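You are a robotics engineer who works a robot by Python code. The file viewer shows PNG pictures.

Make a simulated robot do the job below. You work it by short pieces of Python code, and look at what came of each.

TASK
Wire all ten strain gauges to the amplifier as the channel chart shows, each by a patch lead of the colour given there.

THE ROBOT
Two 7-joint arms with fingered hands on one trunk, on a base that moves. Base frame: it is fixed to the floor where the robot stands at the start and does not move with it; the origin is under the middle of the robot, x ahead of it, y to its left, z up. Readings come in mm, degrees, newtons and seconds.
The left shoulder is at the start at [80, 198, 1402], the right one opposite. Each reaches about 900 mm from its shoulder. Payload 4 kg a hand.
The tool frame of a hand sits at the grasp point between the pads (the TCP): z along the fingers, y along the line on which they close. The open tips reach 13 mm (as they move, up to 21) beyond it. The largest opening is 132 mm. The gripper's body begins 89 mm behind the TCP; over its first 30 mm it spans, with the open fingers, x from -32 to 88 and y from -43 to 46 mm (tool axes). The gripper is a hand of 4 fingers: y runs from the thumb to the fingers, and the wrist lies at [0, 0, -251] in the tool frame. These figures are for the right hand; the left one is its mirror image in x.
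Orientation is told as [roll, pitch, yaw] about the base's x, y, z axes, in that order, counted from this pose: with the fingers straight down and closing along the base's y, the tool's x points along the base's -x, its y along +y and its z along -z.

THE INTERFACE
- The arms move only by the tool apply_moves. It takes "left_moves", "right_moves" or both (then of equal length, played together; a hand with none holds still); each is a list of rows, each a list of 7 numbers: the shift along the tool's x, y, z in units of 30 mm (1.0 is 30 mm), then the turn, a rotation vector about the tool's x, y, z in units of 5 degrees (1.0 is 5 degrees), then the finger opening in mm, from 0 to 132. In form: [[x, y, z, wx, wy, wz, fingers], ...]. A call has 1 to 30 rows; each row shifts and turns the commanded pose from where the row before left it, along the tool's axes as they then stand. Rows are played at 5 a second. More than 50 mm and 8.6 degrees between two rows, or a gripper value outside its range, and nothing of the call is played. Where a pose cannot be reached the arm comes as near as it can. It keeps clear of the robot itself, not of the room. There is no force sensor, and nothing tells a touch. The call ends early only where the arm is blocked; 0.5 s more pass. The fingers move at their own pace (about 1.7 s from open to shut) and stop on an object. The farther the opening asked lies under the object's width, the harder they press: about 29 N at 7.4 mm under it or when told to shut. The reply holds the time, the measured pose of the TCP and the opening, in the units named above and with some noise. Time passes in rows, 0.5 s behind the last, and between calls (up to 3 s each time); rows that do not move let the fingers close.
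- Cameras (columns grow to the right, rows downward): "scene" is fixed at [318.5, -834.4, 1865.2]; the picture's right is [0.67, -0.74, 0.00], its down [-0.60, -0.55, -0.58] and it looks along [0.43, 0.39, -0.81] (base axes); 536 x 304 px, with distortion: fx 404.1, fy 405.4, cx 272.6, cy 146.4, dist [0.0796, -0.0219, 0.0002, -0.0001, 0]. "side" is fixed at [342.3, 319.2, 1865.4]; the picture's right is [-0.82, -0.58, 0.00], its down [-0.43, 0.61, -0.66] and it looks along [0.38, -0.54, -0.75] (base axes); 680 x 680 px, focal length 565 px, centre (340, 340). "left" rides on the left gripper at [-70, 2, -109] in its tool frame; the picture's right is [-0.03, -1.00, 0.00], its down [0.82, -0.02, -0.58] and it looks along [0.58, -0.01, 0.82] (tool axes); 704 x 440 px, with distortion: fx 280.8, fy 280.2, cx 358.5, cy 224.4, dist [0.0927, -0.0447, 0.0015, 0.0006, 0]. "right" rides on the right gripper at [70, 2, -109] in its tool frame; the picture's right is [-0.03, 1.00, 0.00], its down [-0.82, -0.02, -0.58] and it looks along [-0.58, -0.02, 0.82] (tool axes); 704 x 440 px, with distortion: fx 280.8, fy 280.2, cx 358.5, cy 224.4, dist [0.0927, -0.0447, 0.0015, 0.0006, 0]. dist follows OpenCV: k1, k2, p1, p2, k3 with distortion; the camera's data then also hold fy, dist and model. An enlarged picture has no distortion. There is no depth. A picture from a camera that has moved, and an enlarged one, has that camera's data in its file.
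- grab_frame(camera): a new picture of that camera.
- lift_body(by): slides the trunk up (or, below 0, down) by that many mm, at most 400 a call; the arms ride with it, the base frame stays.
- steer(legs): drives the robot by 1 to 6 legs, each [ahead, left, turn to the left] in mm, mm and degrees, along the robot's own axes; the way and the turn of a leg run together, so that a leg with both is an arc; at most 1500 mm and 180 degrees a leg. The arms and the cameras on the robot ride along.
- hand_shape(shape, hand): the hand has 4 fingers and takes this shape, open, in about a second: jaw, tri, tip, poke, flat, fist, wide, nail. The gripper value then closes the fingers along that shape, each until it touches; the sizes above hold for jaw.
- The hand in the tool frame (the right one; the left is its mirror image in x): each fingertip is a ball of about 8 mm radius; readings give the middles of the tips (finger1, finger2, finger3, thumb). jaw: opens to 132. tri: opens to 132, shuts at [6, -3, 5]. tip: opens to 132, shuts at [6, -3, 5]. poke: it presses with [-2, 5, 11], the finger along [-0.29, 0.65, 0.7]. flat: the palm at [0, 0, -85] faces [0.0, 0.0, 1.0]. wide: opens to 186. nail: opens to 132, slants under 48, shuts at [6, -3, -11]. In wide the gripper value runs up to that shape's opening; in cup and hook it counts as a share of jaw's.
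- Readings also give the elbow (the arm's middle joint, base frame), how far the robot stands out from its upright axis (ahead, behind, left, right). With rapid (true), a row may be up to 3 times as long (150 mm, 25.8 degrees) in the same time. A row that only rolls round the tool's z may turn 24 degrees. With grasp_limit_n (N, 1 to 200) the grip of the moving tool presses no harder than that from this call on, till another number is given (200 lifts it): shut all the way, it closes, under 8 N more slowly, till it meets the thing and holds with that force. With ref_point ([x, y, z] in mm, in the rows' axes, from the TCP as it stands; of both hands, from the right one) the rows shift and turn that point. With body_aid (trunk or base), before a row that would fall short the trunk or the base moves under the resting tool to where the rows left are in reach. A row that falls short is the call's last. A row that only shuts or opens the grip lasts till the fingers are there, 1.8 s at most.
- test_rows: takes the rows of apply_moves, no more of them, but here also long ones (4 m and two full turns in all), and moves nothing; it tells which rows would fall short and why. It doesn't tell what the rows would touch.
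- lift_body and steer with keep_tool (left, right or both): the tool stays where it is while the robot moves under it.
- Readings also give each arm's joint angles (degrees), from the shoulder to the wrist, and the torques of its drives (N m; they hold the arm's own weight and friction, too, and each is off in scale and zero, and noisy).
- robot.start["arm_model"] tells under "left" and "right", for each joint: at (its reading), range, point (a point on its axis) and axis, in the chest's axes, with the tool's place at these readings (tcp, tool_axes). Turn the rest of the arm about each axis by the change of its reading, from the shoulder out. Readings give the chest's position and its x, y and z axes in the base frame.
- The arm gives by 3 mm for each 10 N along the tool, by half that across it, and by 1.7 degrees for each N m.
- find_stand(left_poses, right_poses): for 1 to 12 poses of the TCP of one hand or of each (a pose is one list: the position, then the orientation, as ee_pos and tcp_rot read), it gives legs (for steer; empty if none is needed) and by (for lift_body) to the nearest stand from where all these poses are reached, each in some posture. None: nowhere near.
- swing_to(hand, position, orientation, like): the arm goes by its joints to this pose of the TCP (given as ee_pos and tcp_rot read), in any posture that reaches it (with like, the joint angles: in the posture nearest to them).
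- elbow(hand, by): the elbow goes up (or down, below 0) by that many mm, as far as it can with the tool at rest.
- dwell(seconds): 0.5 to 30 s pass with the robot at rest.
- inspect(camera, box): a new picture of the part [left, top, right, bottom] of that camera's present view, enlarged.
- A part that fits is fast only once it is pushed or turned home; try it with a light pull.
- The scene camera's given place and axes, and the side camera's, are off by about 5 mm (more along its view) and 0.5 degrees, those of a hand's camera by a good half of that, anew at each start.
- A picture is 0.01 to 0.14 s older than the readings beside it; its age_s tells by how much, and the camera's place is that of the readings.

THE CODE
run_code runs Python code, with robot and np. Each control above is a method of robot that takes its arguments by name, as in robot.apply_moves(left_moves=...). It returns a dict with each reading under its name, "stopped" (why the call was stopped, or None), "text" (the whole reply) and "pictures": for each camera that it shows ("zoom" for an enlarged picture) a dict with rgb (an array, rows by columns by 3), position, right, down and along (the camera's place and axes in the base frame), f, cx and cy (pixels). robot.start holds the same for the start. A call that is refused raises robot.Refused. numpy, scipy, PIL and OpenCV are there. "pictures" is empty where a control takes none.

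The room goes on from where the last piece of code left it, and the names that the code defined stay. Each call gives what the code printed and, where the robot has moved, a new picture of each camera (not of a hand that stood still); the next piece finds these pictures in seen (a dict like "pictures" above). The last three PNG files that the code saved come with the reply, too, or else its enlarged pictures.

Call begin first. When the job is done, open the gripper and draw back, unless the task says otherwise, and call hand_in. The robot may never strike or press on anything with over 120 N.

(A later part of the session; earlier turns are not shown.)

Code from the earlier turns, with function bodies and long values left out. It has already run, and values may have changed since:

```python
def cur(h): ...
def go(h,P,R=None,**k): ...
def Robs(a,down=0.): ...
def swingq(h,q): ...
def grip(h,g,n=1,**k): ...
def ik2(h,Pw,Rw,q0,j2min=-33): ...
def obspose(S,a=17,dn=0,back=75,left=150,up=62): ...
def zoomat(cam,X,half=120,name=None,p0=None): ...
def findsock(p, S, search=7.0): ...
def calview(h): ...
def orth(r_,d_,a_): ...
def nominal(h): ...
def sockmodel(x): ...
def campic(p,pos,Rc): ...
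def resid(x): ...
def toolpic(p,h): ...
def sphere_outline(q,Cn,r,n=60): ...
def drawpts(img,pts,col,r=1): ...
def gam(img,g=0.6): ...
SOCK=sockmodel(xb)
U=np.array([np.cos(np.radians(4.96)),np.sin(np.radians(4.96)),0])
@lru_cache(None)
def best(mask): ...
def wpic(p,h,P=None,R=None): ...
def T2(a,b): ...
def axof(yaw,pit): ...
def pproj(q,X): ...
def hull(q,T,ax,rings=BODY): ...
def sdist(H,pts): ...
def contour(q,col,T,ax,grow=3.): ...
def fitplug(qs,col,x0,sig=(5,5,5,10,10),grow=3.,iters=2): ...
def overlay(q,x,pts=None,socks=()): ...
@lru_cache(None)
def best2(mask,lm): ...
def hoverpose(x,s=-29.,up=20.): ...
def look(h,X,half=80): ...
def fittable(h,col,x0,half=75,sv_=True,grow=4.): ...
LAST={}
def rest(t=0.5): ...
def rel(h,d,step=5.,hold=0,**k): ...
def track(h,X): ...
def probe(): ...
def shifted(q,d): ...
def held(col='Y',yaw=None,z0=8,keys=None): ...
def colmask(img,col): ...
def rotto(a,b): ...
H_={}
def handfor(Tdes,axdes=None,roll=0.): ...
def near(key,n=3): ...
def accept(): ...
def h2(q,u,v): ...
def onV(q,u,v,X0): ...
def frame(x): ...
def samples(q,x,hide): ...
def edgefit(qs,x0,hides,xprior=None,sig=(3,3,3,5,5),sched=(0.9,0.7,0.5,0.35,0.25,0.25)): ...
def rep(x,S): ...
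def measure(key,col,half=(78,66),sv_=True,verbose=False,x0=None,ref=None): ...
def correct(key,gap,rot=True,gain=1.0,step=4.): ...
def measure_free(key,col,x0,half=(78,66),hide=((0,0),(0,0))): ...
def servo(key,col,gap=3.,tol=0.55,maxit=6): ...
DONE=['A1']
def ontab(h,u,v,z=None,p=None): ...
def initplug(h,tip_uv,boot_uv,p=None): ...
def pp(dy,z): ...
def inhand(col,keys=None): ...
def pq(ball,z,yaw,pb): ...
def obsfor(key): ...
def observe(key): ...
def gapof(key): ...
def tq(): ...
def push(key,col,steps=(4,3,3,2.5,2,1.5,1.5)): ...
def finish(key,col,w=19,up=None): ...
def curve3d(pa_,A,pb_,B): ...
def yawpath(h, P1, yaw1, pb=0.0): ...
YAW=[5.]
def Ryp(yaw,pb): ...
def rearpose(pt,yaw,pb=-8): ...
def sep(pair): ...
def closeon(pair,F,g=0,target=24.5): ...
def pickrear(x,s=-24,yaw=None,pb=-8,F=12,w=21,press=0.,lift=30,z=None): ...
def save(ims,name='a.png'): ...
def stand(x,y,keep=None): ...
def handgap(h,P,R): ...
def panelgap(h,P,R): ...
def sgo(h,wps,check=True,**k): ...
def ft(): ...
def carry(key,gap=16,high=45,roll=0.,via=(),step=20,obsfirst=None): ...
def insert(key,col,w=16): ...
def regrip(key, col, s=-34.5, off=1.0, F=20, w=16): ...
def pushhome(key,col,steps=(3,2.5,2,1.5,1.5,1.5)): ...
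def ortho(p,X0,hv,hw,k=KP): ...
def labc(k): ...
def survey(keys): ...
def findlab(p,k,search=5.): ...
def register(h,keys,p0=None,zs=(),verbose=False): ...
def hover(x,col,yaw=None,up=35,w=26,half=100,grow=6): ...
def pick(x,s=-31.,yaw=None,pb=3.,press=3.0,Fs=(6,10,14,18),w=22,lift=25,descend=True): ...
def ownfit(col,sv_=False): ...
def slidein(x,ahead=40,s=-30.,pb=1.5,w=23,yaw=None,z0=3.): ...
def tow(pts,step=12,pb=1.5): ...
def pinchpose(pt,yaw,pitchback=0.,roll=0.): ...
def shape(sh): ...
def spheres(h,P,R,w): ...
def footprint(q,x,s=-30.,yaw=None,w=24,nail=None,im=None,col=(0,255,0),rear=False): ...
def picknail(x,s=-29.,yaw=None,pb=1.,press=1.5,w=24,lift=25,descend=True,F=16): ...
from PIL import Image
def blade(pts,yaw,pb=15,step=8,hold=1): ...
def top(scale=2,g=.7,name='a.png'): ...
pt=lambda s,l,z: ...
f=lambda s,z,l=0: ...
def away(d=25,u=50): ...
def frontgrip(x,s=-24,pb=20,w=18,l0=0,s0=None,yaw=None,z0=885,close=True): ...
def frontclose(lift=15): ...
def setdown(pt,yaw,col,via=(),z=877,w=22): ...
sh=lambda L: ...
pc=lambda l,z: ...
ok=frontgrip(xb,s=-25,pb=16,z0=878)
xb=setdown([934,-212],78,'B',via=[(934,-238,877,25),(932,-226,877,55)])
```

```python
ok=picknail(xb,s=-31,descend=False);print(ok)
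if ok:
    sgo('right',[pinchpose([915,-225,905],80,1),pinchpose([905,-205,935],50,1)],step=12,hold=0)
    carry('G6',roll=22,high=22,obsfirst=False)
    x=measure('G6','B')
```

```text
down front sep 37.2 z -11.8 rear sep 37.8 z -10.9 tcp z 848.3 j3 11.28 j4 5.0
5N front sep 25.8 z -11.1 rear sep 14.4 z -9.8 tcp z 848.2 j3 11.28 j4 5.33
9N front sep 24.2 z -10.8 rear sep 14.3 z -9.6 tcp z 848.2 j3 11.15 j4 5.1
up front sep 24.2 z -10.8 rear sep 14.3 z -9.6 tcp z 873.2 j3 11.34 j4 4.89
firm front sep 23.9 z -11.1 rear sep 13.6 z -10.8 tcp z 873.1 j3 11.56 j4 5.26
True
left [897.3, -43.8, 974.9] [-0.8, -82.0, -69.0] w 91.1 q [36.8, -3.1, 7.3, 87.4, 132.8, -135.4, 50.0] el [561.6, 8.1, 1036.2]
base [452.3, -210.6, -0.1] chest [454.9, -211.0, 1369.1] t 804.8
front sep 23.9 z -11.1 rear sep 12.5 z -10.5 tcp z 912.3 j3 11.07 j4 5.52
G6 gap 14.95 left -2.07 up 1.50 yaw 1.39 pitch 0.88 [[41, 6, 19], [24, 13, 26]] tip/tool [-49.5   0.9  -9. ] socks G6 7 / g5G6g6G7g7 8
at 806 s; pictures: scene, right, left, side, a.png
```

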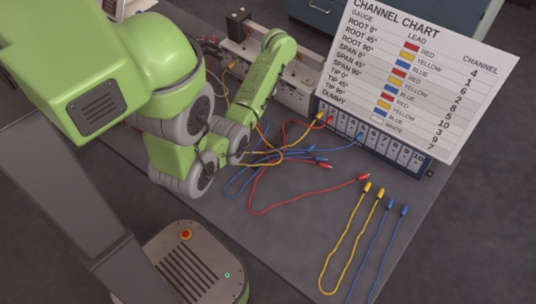

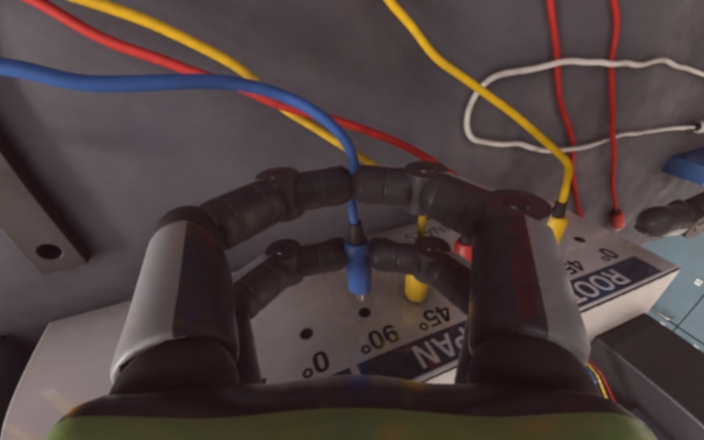

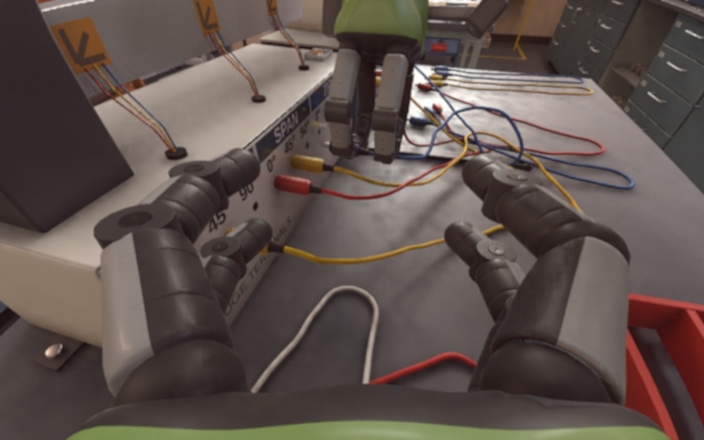

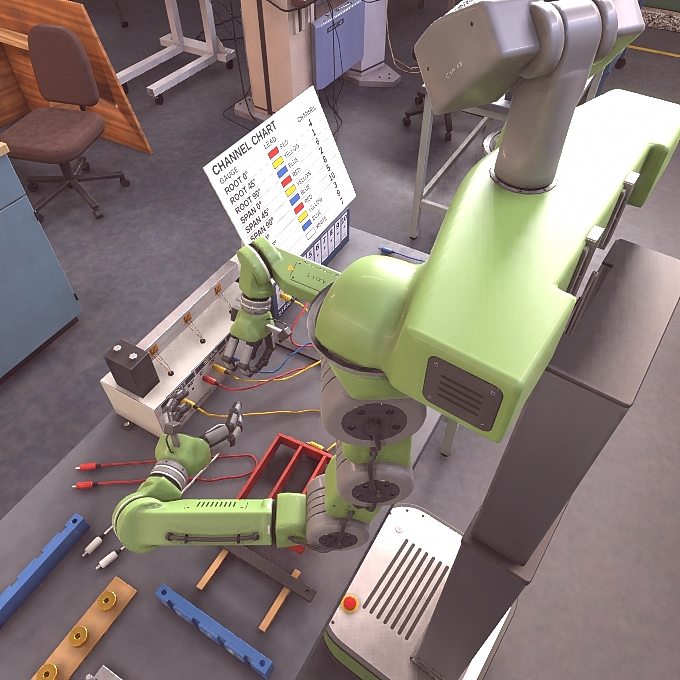

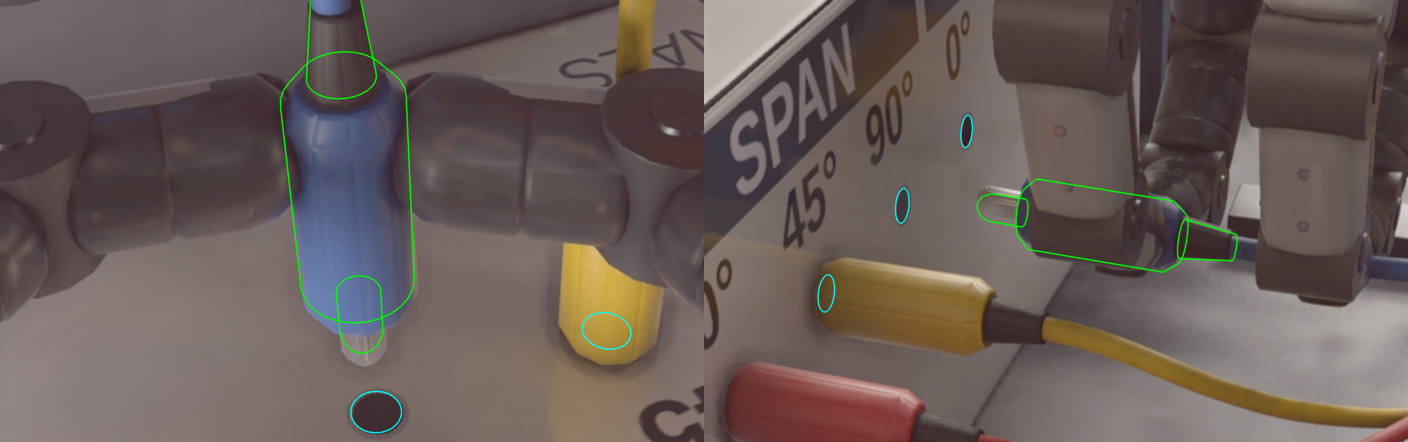

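```python
def pivot(x,dp,dy=0.,s=-42.):
    c=x[:3]+s*axof(*x[3:]);y=np.array(x,float);y[3]+=dy;y[4]+=dp;y[:3]=c-s*axof(*y[3:]);return y
def measure(key,col,half=(78,66),sv_=True,verbose=False,x0=None,ref=None,wide=None):
    P,R=cur('right');S=SOCK[key];T0=P+R@H_['tip'];a0=R@H_['ax']
    X=(T0-50*a0+S+4*U)/2 if np.linalg.norm(T0-S)<30 else T0-25*a0
    p0l,zl=look('left',X,half[1]);p0r,zr=look('right',X-3*U,half[0])
    dl,ol=register('left',near(key,4),p0l,[zl],verbose);dr,orr=register('right',near(key,6),p0r,[zr],verbose)
    zl=shifted(zl,dl);zr=shifted(zr,dr)
    xi=np.array([*(T0+dr),np.degrees(np.arctan2(a0[1],a0[0])),np.degrees(np.arcsin(a0[2]))]) if x0 is None else np.array(x0)
    starts=[xi]
    try:
        xc,cs,inl=fitplug([zr,zl],col,xi,sig=(3,3,3,4,4));starts+=[xc,xc+[0,0,0,0,2.5],xc+[0,0,0,0,-2.5]]
    except Exception as e: print('colour fit failed',e)
    hid=max(0,(xi[:3]-S)@U+1.0);hs=[(-38,-24,hid),(-37,-13,hid)]
    res=[edgefit([zr,zl],s_,hs) for s_ in starts]
    x,pe,st=max(res,key=lambda r_:np.sum(r_[2]))
    wide=(xi[:3]-S)@U<-10 if wide is None else wide
    res+=[edgefit([zr,zl],pivot(x,dp),hs) for dp in ((-5,-2.5,2.5,5) if wide else (-2,2))]
    x,pe,st=max(res,key=lambda r_:np.sum(r_[2]))
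    tt=R.T@(x[:3]-P-dr)
    print(key,rep(x,S),st,'tip/tool',tt.round(1),'socks',''.join(k for q,k,uv,sg in orr if sg>.5),len(orr),'/',''.join(k for q,k,uv,sg in ol if sg>.5),len(ol))
    LAST.update(x=x,dr=dr,dl=dl,zr=zr,zl=zl,tt=tt,ax=R.T@axof(*x[3:]),st=st,ims=[overlay(z_,x,None,[SOCK[k] for k in near(key,1)]) for z_ in (zr,zl)])
    if sv_: save(LAST['ims'])
    return x
x=measure('G6','B')
```

```text
G6 gap 14.68 left -2.34 up 3.24 yaw 1.19 pitch 3.12 [[55, 12, 31], [23, 24, 27]] tip/tool [-49.7   1.3 -10.8] socks G6 7 / g5G6g6G7 6
at 806 s; pictures: a.png
```

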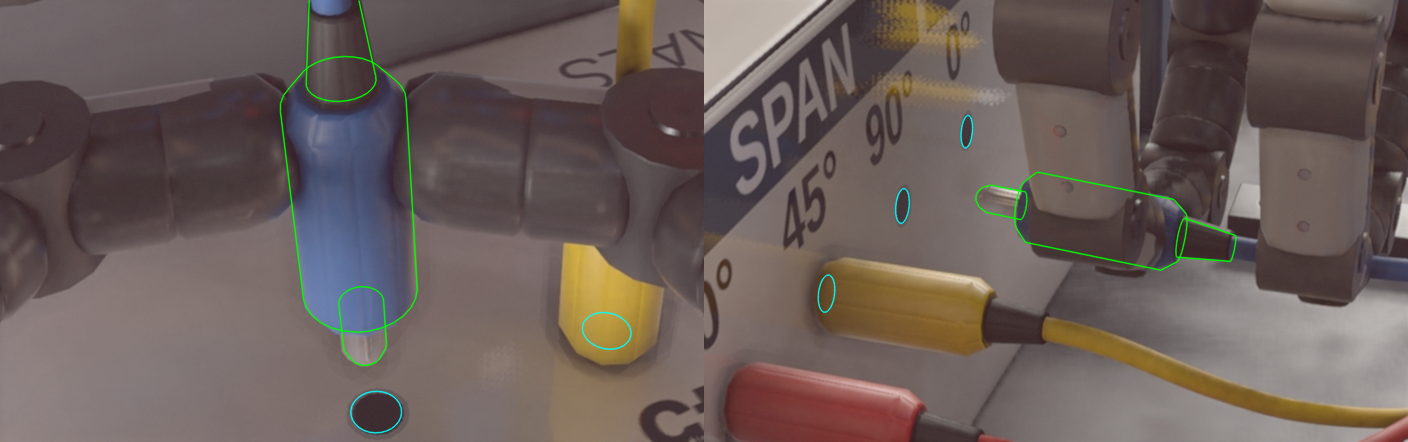

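```python
print(insert('G6','B',w=22));print(DONE)
```

```text
G6 gap 6.39 left 0.01 up -0.72 yaw -0.67 pitch -1.12 [[61, 12, 34], [16, 16, 32]] tip/tool [-50.7   1.  -10. ] socks G6 8 / g5G6g6 5
G6 gap 2.29 left 0.02 up -0.13 yaw -0.58 pitch -1.20 [[56, 15, 36], [20, 14, 34]] tip/tool [-50.7   1.1 -10.1] socks  7 / g5G6 4
G6 gap -3.00 left 0.88 up -2.17 yaw 0.00 pitch -2.76 [[61, 1, 31], [23, 2, 31]] tip/tool [-51.6   1.1  -8.8] socks  6 / g4g5G8 4
    cmd 4.0 j2 18.8 j6 -0.18 j1 0.6 sep 23.9
G6 gap -5.55 left 0.97 up -2.65 yaw 0.05 pitch -4.10 [[61, 0, 28], [24, 0, 25]] tip/tool [-51.8   0.8  -8. ] socks  6 / g4g5G8 5
    cmd 7.0 j2 21.5 j6 -0.93 j1 1.5 sep 23.9
G6 gap -6.29 left 0.58 up -1.25 yaw -0.55 pitch -2.23 [[62, 0, 33], [16, 0, 32]] tip/tool [-50.5   0.8  -9.3] socks  6 / g4g5G8 5
    cmd 10.0 j2 24.2 j6 -1.84 j1 1.8 sep 23.9
G6 gap -9.91 left 0.44 up -1.22 yaw -1.35 pitch -0.72 [[59, 0, 33], [8, 0, 33]] tip/tool [-50.8   0.7 -10.3] socks  6 / g4g5G8 4
    cmd 12.5 j2 23.3 j6 -1.61 j1 1.3 sep 23.9
G6 gap -11.03 left 0.88 up -2.23 yaw 0.13 pitch -3.74 [[61, 0, 30], [24, 0, 26]] tip/tool [-52.2   0.8  -8. ] socks  6 / g4g5G8 4
   pull j6 1.29
G6 gap -9.97 left 1.24 up -1.64 yaw 1.79 pitch -2.85 | gap -8.68 left -0.21 up 0.34 yaw -0.87 pitch -0.39 [[104, 0, 20], [114, 0, 26]]
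True
['A1', 'G2', 'A2', 'A5', 'G4', 'G5', 'G6']
at 816 s; pictures: scene, right, side, a.png
```

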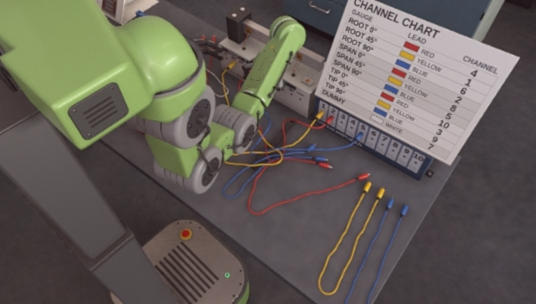

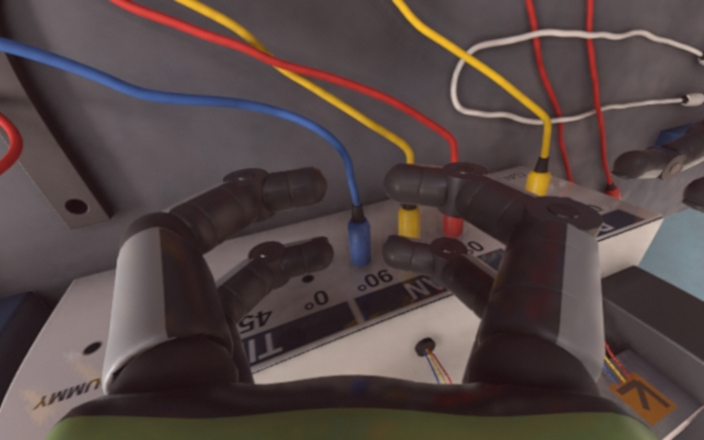

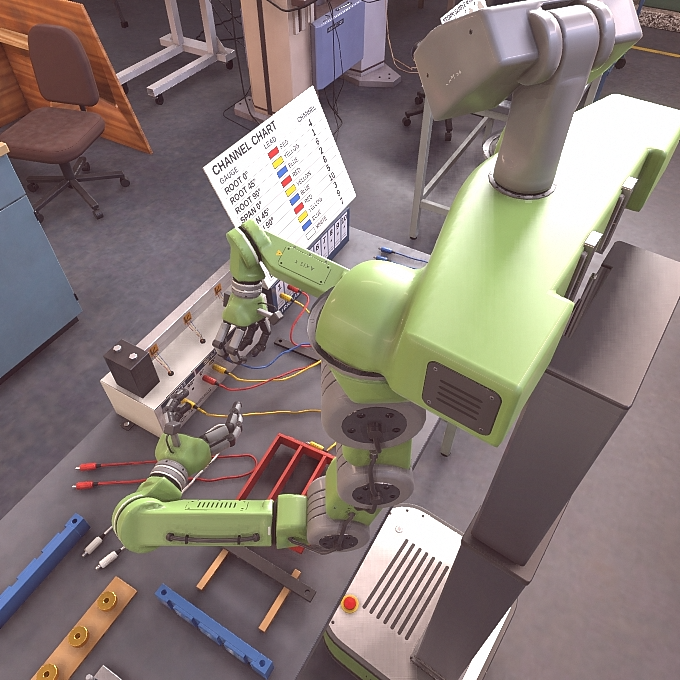

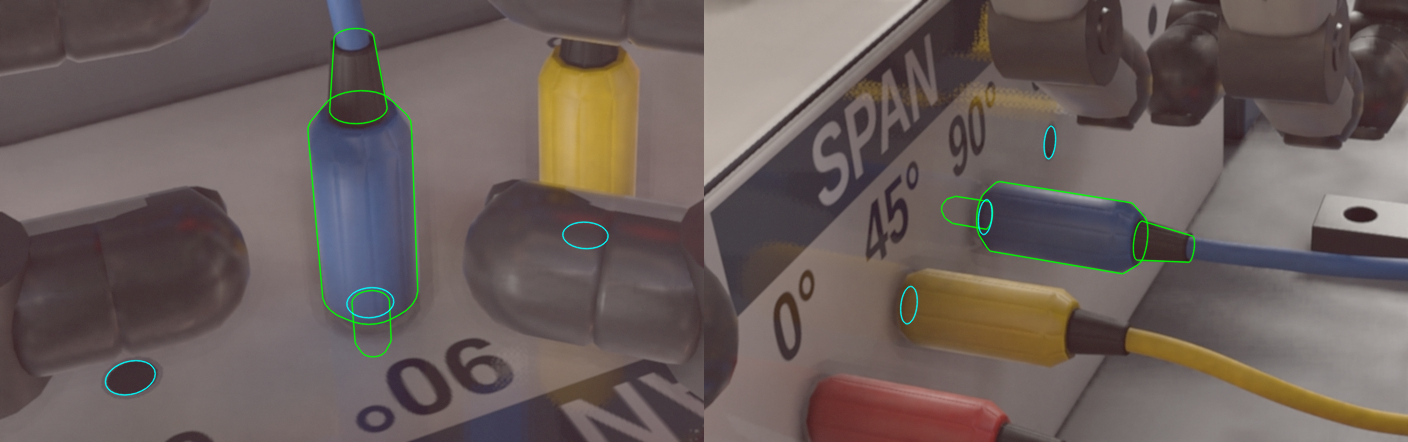

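```python
def homeview(keys,h='left',half=55,g=-10.2):
    ims=[]
    for k in keys:
        p0,z_=look(h,SOCK[k]-20*U,half);d,o=register(h,near(k,5),p0,[z_]);z_=shifted(z_,d)
        ims.append(overlay(z_,np.array([*(SOCK[k]-g*U),4.96,0]),None,[SOCK[k]]))
    return ims
save(homeview(['G5','G6'],half=42))
```

```text
at 816 s; pictures: a.png
```

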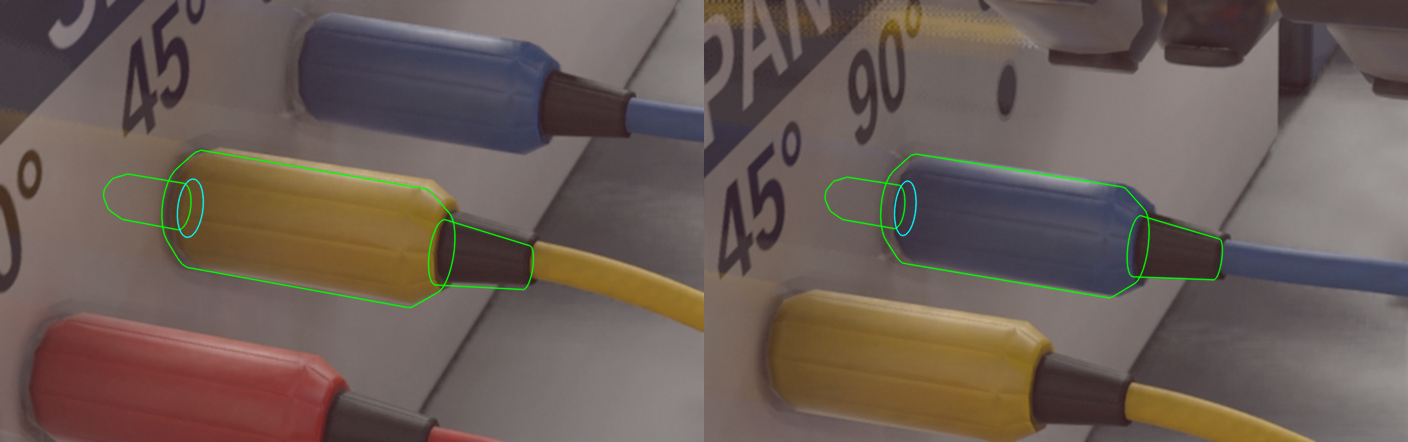

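```python
P,R=cur('right');rel('right',8*U+30*R[:,2],step=6,hold=2)
grip('right',0,2,grasp_limit_n=8);rest(.8);grip('right',0,2,grasp_limit_n=16);rest(.6);print(ft(),tq())
ims=homeview(['G6'],half=42)
for i in range(3):
    rel('right',2.2*U,step=2.2,hold=1);print(tq())
ims+=homeview(['G6'],half=42)
rel('right',-6*U,step=2.2,hold=1);print(tq())
grip('right',22,2,grasp_limit_n=200)
P,R=cur('right');rel('right',-8*U-30*R[:,2],step=6,hold=1)
save(ims,'b.png');save(homeview(['G5','G6'],half=42))
```

```text
front sep 23.0 z -11.4 rear sep 12.0 z -11.0 tcp z 910.5 j3 11.43 j4 5.44 [0.19, 18.82, 11.43, 5.44, 0.65, 0.33, 0.0]
[0.88, 21.06, 12.16, 5.87, 0.37, -0.64, -0.04]
[1.59, 24.07, 12.91, 6.7, 0.06, -1.68, 0.06]
[2.07, 24.58, 13.11, 6.98, -0.22, -2.25, 0.01]
[-0.38, 18.7, 12.19, 5.87, 1.12, 0.74, -0.03]
at 829 s; pictures: scene, side, b.png, a.png
```

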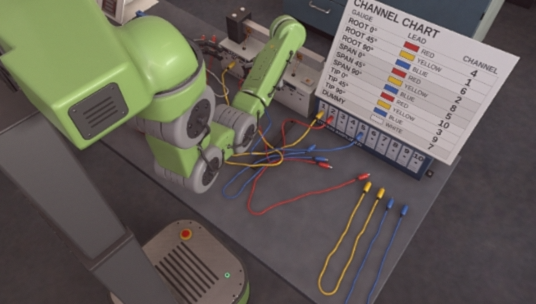

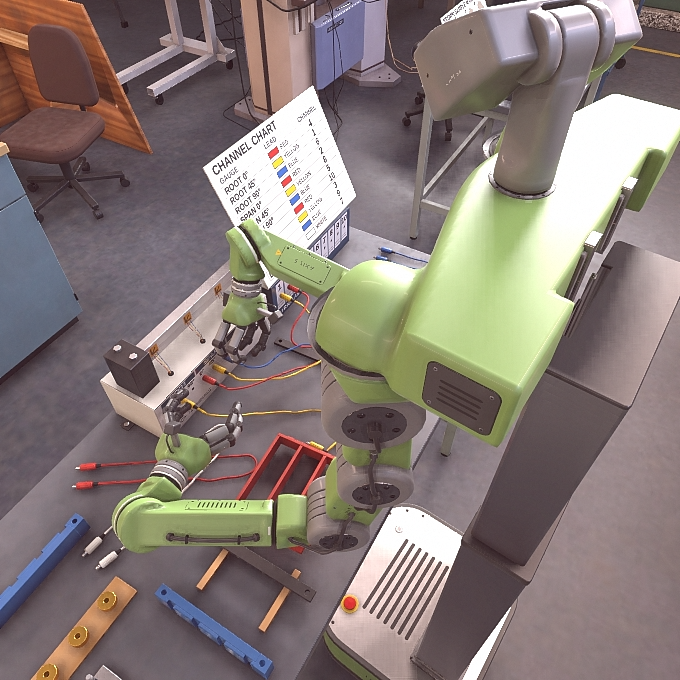

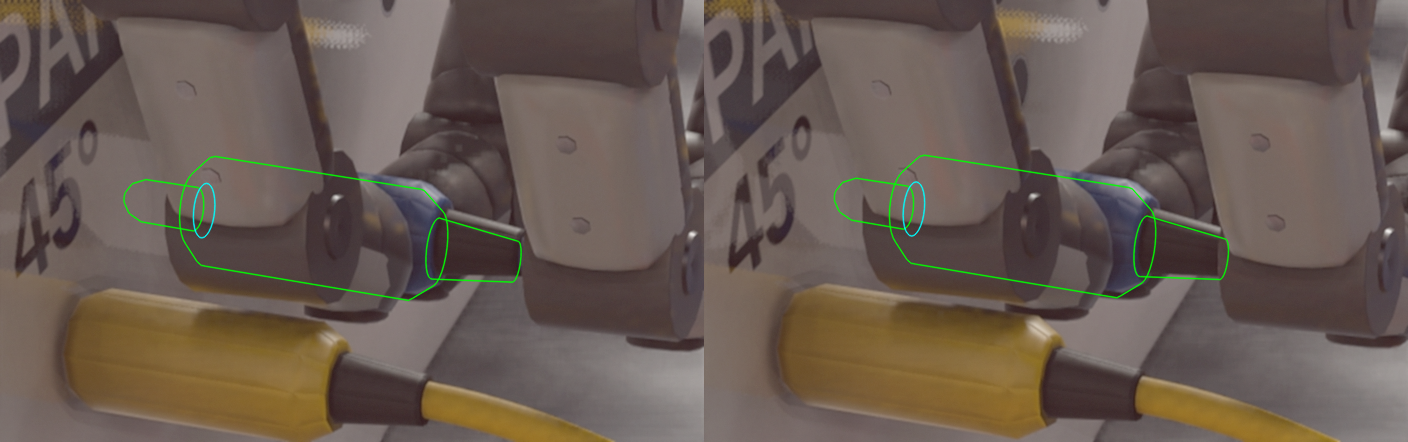

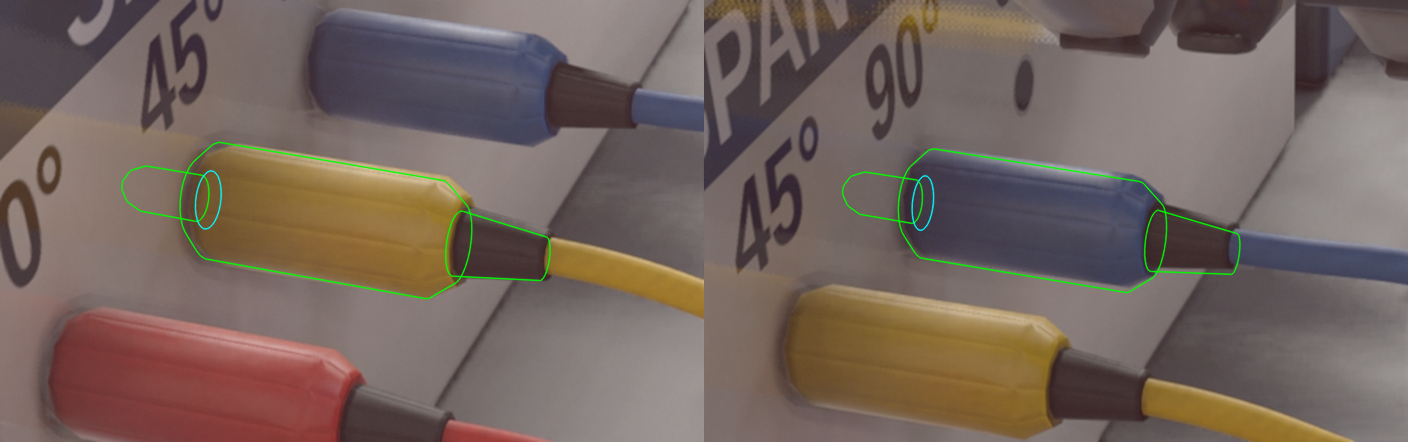

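```python
def push(key,col,steps=(4,3,3,2.5,2,1.5,1.5)):
    g0=gapof(key);tot=-g0;p0=LAST['x'][4];LAST['over']=0
    for i,d in enumerate(steps):
        d=d+(g0 if i==0 else 0)
        rel('right',d*U,step=2,hold=1);tot+=d
        x=measure(key,col,sv_=True);LAST['over']=tot+gapof(key)
        print(f"    cmd {tot:.1f} j2 {tq()[1]:.1f} j6 {tq()[5]:.2f} j1 {tq()[0]:.1f} sep {sep('front'):.1f}")
        if gapof(key)<-9.3 and tot>14: LAST['over']=tot-10.2;return True
        if abs(x[4]-p0)>6 or LAST['over']>9.5: print('  abort');return False
    return False
def finish(key,col,w=19,up=None,lift=0.):
    ov=LAST['over']
    rel('right',-(ov+2.5)*U,step=2,hold=1);x=measure(key,col,sv_=False);print('   pull j6',tq()[5])
    if gapof(key)>-8.5: print('NOT FAST');return False
    rel('right',9*U,step=2.3,hold=1);print('   seat j6',tq()[5]);rel('right',-5.8*U,step=3,hold=0)
    if lift: P,R=cur('right');go('right',P+[0,0,lift],R,g=w,step=lift/2,hold=2,grasp_limit_n=200)
    else: grip('right',w,2,grasp_limit_n=200)
    P,R=cur('right');rel('right',-8*U-30*R[:,2],step=6,hold=1)
    DONE.append(key);x=measure_free(key,col,[*(SOCK[key]+10.2*U),5,0]);return True
away()
sgo('right',[pinchpose([925,-400,1000],0,0),pinchpose([905,-590,950],-15,3)],g=44,step=30,astep=8,hold=3);YAW[0]=-15
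q=top()
```

```text
at 834 s; pictures: scene, right, side, a.png
```

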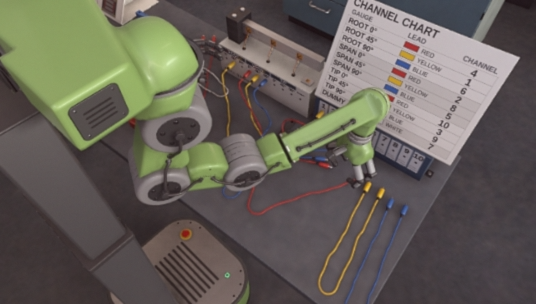

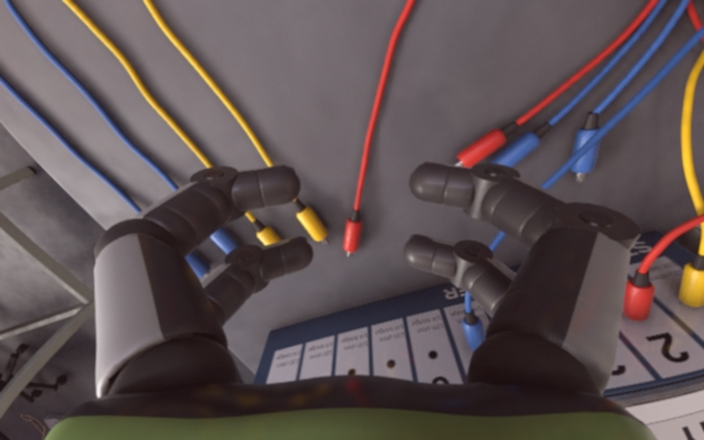

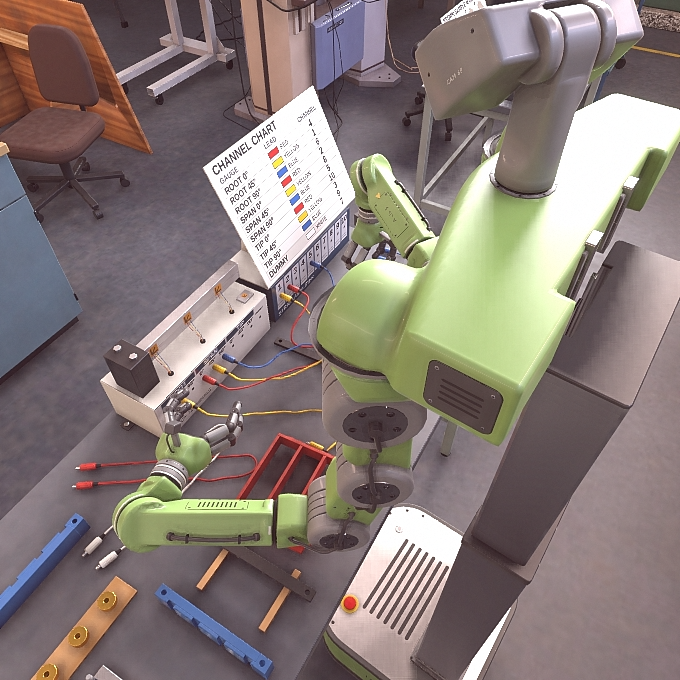

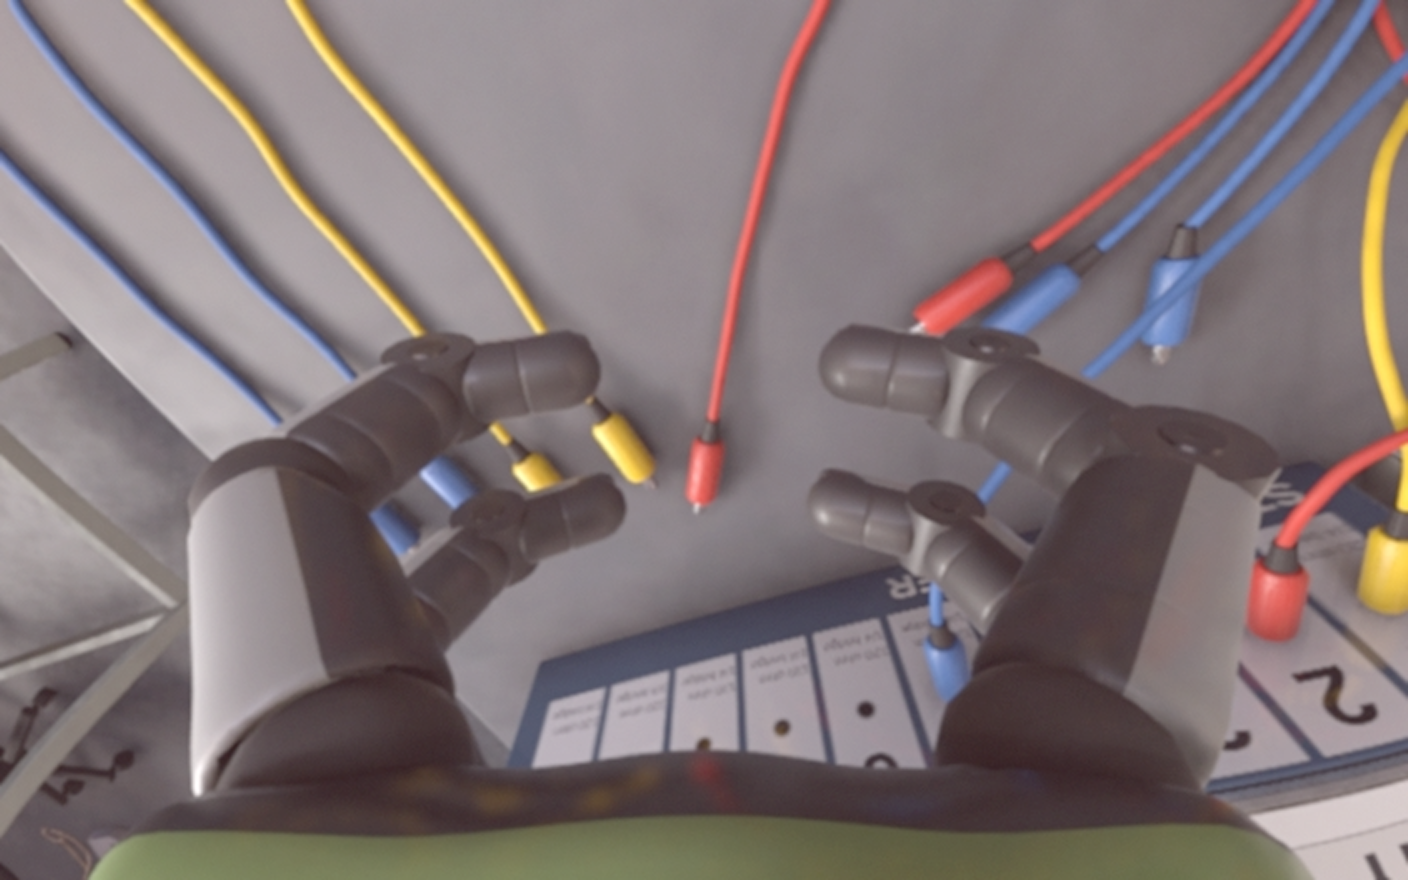

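```python
x0=initplug('right',(348,256),(357,210),q);print(x0)
xr=hover(x0,'R',up=45,w=20,grow=6)
z_=look('right',xr[:3]-40*axof(xr[3],0),130)[1]
save([footprint(z_,xr,-31,w=20),LAST['tab']],'b.png')
ok=picknail(xr,s=-31,w=20);print(ok)
```

```text
[ 974.72 -619.41  855.2   -26.02    0.  ]
table fit [ 975.71 -617.98  855.2   -23.89   -0.  ] [65.]
down front sep 35.4 z -11.7 rear sep 36.3 z -11.4 tcp z 853.9 j3 6.46 j4 2.6
5N front sep 22.7 z -11.3 rear sep 11.6 z -11.3 tcp z 853.9 j3 6.63 j4 2.35
9N front sep 22.5 z -11.1 rear sep 10.7 z -10.9 tcp z 853.9 j3 6.02 j4 2.22
up front sep 24.6 z -10.4 rear sep 10.7 z -10.9 tcp z 872.2 j3 10.86 j4 5.39
firm front sep 23.3 z -10.3 rear sep 10.7 z -10.9 tcp z 872.0 j3 10.9 j4 5.7
True
at 846 s; pictures: scene, right, side, b.png, a.png
```

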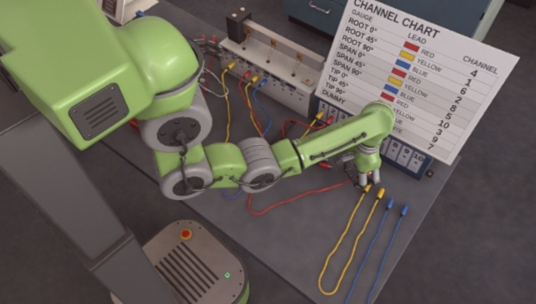

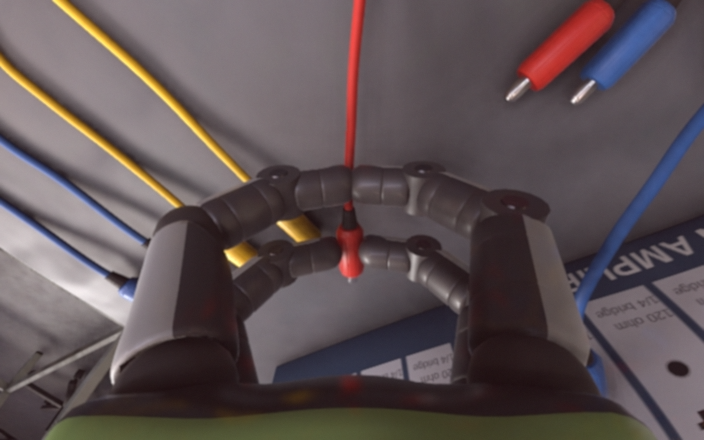

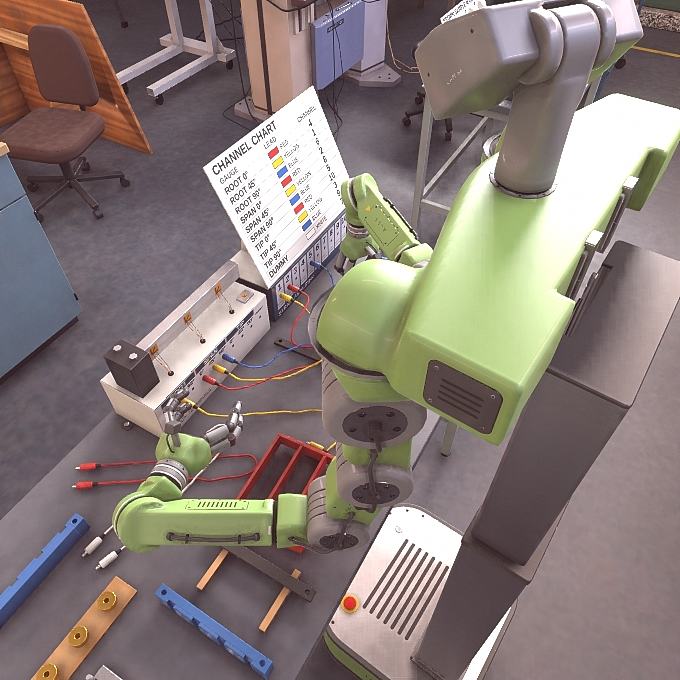

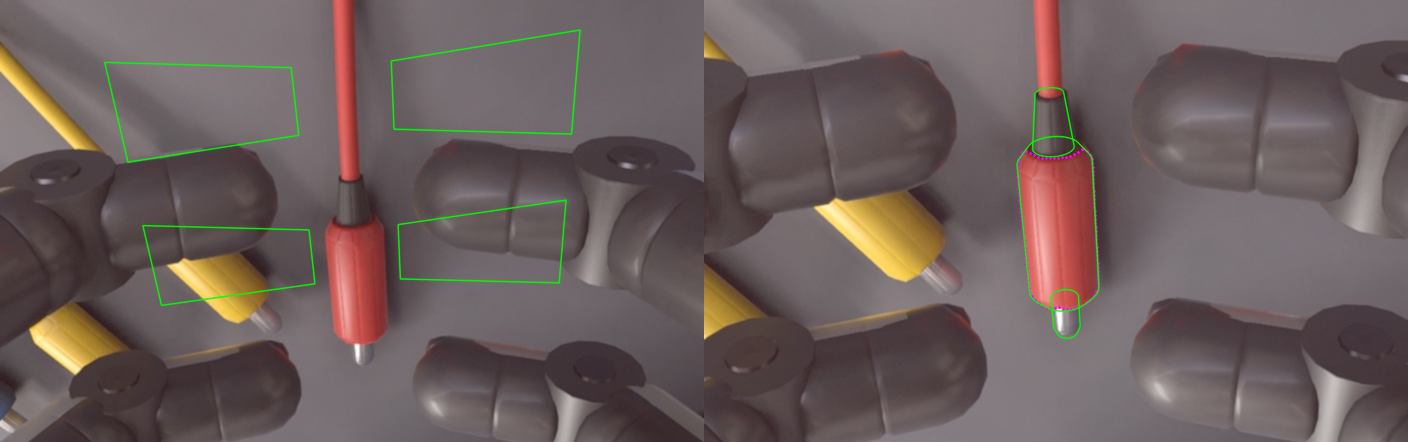

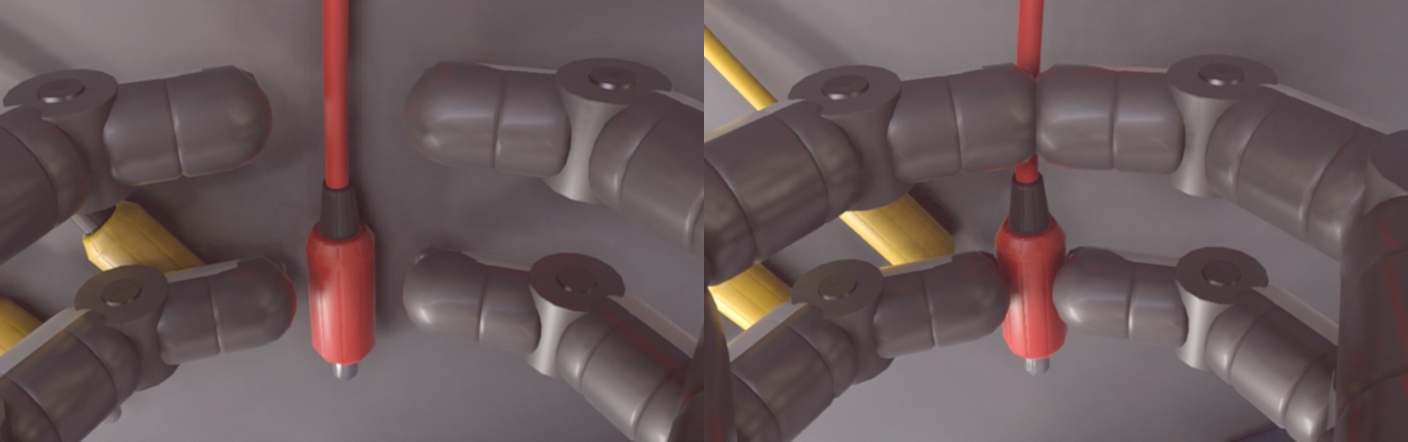

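```python
def regrab(pt,yaw,col,zrel=860.,w=22,s=-29):
    sgo('right',[pinchpose([pt[0],pt[1],zrel+12],yaw,1)],step=6,hold=1);YAW[0]=yaw;print(ft())
    sgo('right',[pinchpose([pt[0],pt[1],zrel],yaw,1)],step=3,hold=1);grip('right',w,2,grasp_limit_n=200);rest(.5)
    x=np.array([*(np.array([pt[0],pt[1],855.2])-s*axof(yaw,0)),yaw,0]);rel('right',[0,0,870-zrel],step=5,hold=2)
    x=fittable('right',col,x,half=75,sv_=False,grow=7);x=fittable('right',col,x,half=75,sv_=False,grow=4)
    save([LAST['tab'],footprint(look('right',x[:3]-45*axof(x[3],0),170)[1],x,-31,w=w)],'b.png');return x
xr=regrab([942,-574],-15,'R',zrel=864.5,s=-26)
```

```text
front sep 23.3 z -10.3 rear sep 10.7 z -10.9 tcp z 864.5 j3 10.9 j4 5.02
table fit [ 969.05 -582.59  855.2   -16.06   -0.  ] [59.]
table fit [ 969.07 -582.63  855.2   -16.08   -0.  ] [51.]
at 852 s; pictures: scene, right, side, b.png
```

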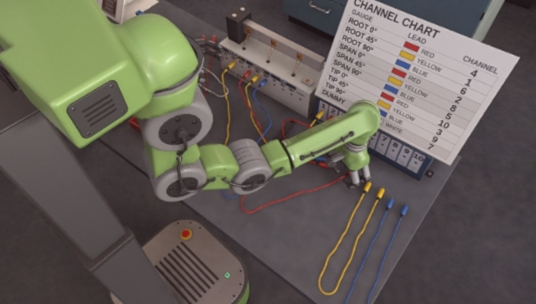

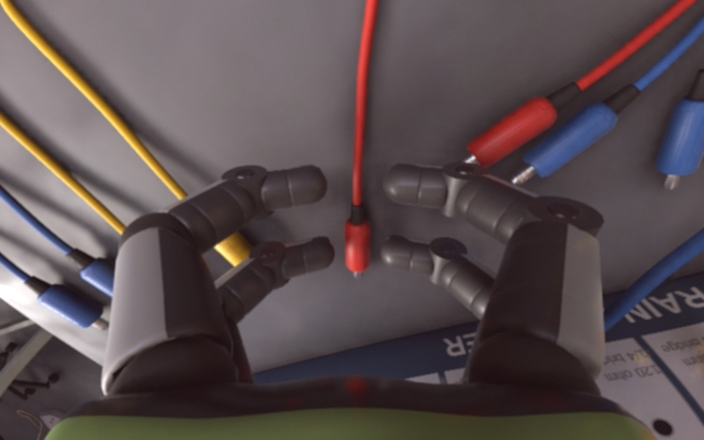

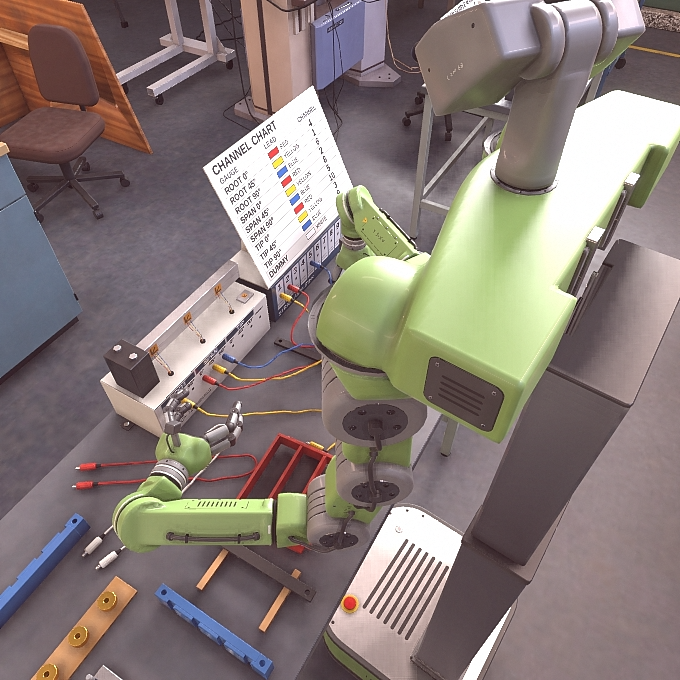

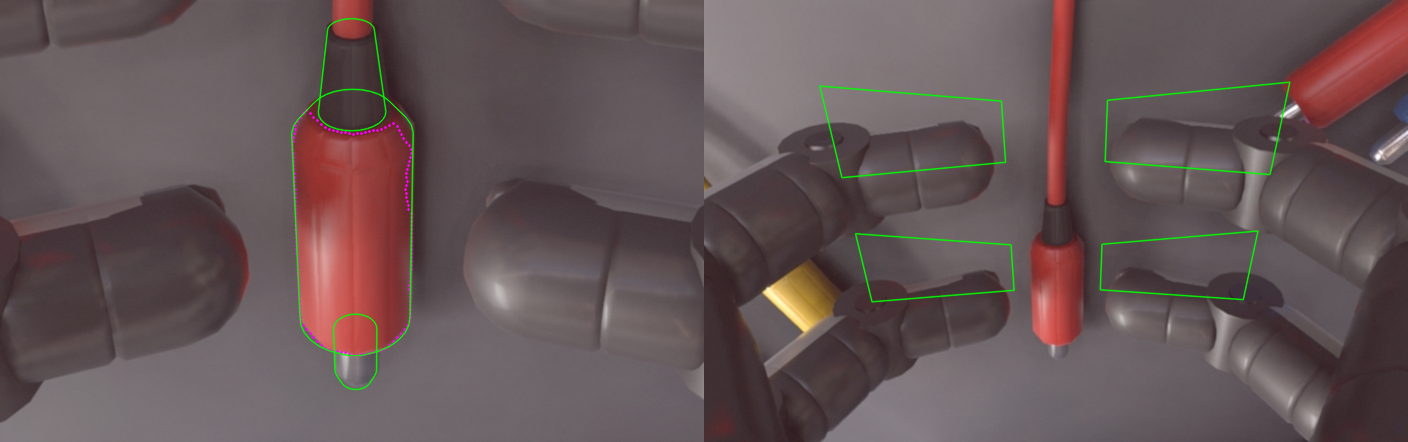

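```python
ok=picknail(xr,s=-31,w=22,descend=False);print(ok)
if ok:
    tow([(915,-560,960,-10),(890,-450,1010,5),(895,-330,1010,25),(915,-225,990,35)],step=15,pb=0)
    q=top(1)
```

```text
down front sep 38.8 z -10.9 rear sep 37.8 z -10.8 tcp z 848.1 j3 9.91 j4 4.94
5N front sep 26.1 z -10.8 rear sep 14.9 z -10.1 tcp z 847.7 j3 9.55 j4 4.56
9N front sep 25.7 z -11.3 rear sep 13.7 z -10.4 tcp z 847.1 j3 9.97 j4 5.09
up front sep 25.7 z -11.3 rear sep 13.7 z -9.9 tcp z 870.4 j3 10.75 j4 5.08
firm front sep 22.7 z -11.7 rear sep 13.8 z -10.6 tcp z 870.4 j3 11.35 j4 5.72
True
(915, -560, 960, -10) front sep 22.7 z -11.7 rear sep 13.8 z -10.6 tcp z 949.4 j3 11.23 j4 5.38
(890, -450, 1010, 5) front sep 22.7 z -11.7 rear sep 13.8 z -10.6 tcp z 1000.2 j3 11.35 j4 5.24
(895, -330, 1010, 25) front sep 22.7 z -11.7 rear sep 13.8 z -10.6 tcp z 998.5 j3 11.06 j4 5.42
(915, -225, 990, 35) front sep 22.7 z -11.7 rear sep 13.8 z -10.6 tcp z 977.3 j3 11.95 j4 5.33
at 871 s; pictures: scene, right, side, a.png
```

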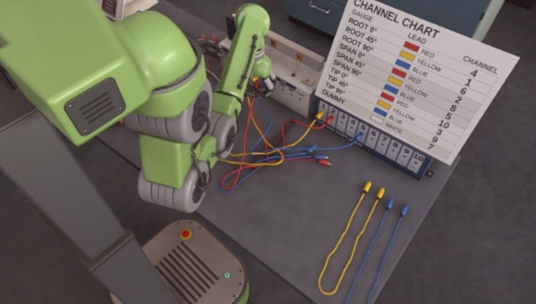

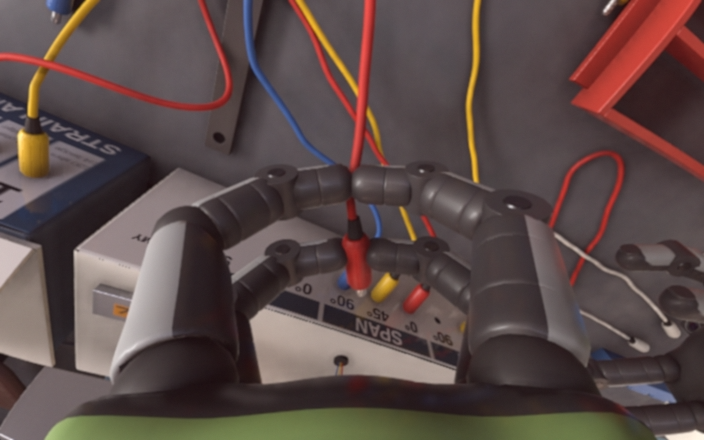

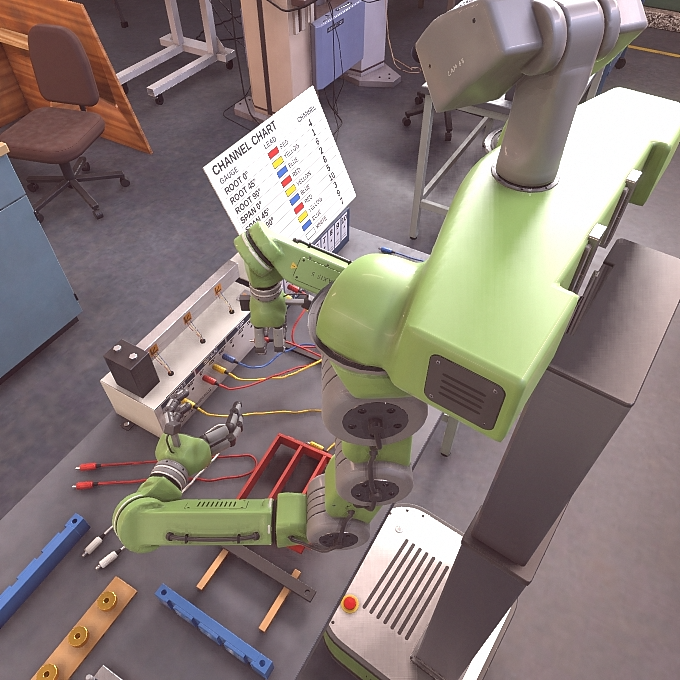

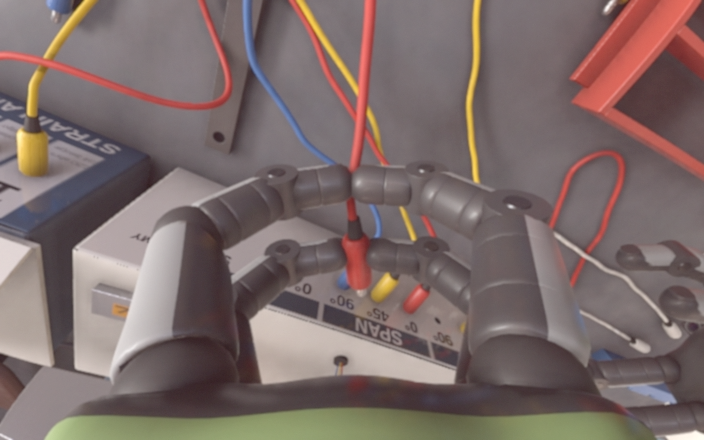

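```python
carry('G7',roll=22,high=25,obsfirst=False)
x=measure('G7','R')
```

```text
left [902.0, -73.3, 972.7] [2.6, -82.2, -73.0] w 91.1 q [32.0, -4.8, 6.3, 92.5, 128.9, -128.5, 48.0] el [554.6, 0.5, 1024.1]
base [452.3, -210.6, -0.1] chest [454.1, -211.9, 1356.6] t 878.1
front sep 22.7 z -11.7 rear sep 13.8 z -10.6 tcp z 911.8 j3 11.02 j4 5.31
G7 gap 16.02 left -1.51 up 2.14 yaw 2.06 pitch 1.19 [[47, 14, 13], [23, 26, 32]] tip/tool [-48.3   0.8  -7.7] socks G7 7 / g6G7G8g8 6
at 879 s; pictures: scene, right, left, side, a.png
```

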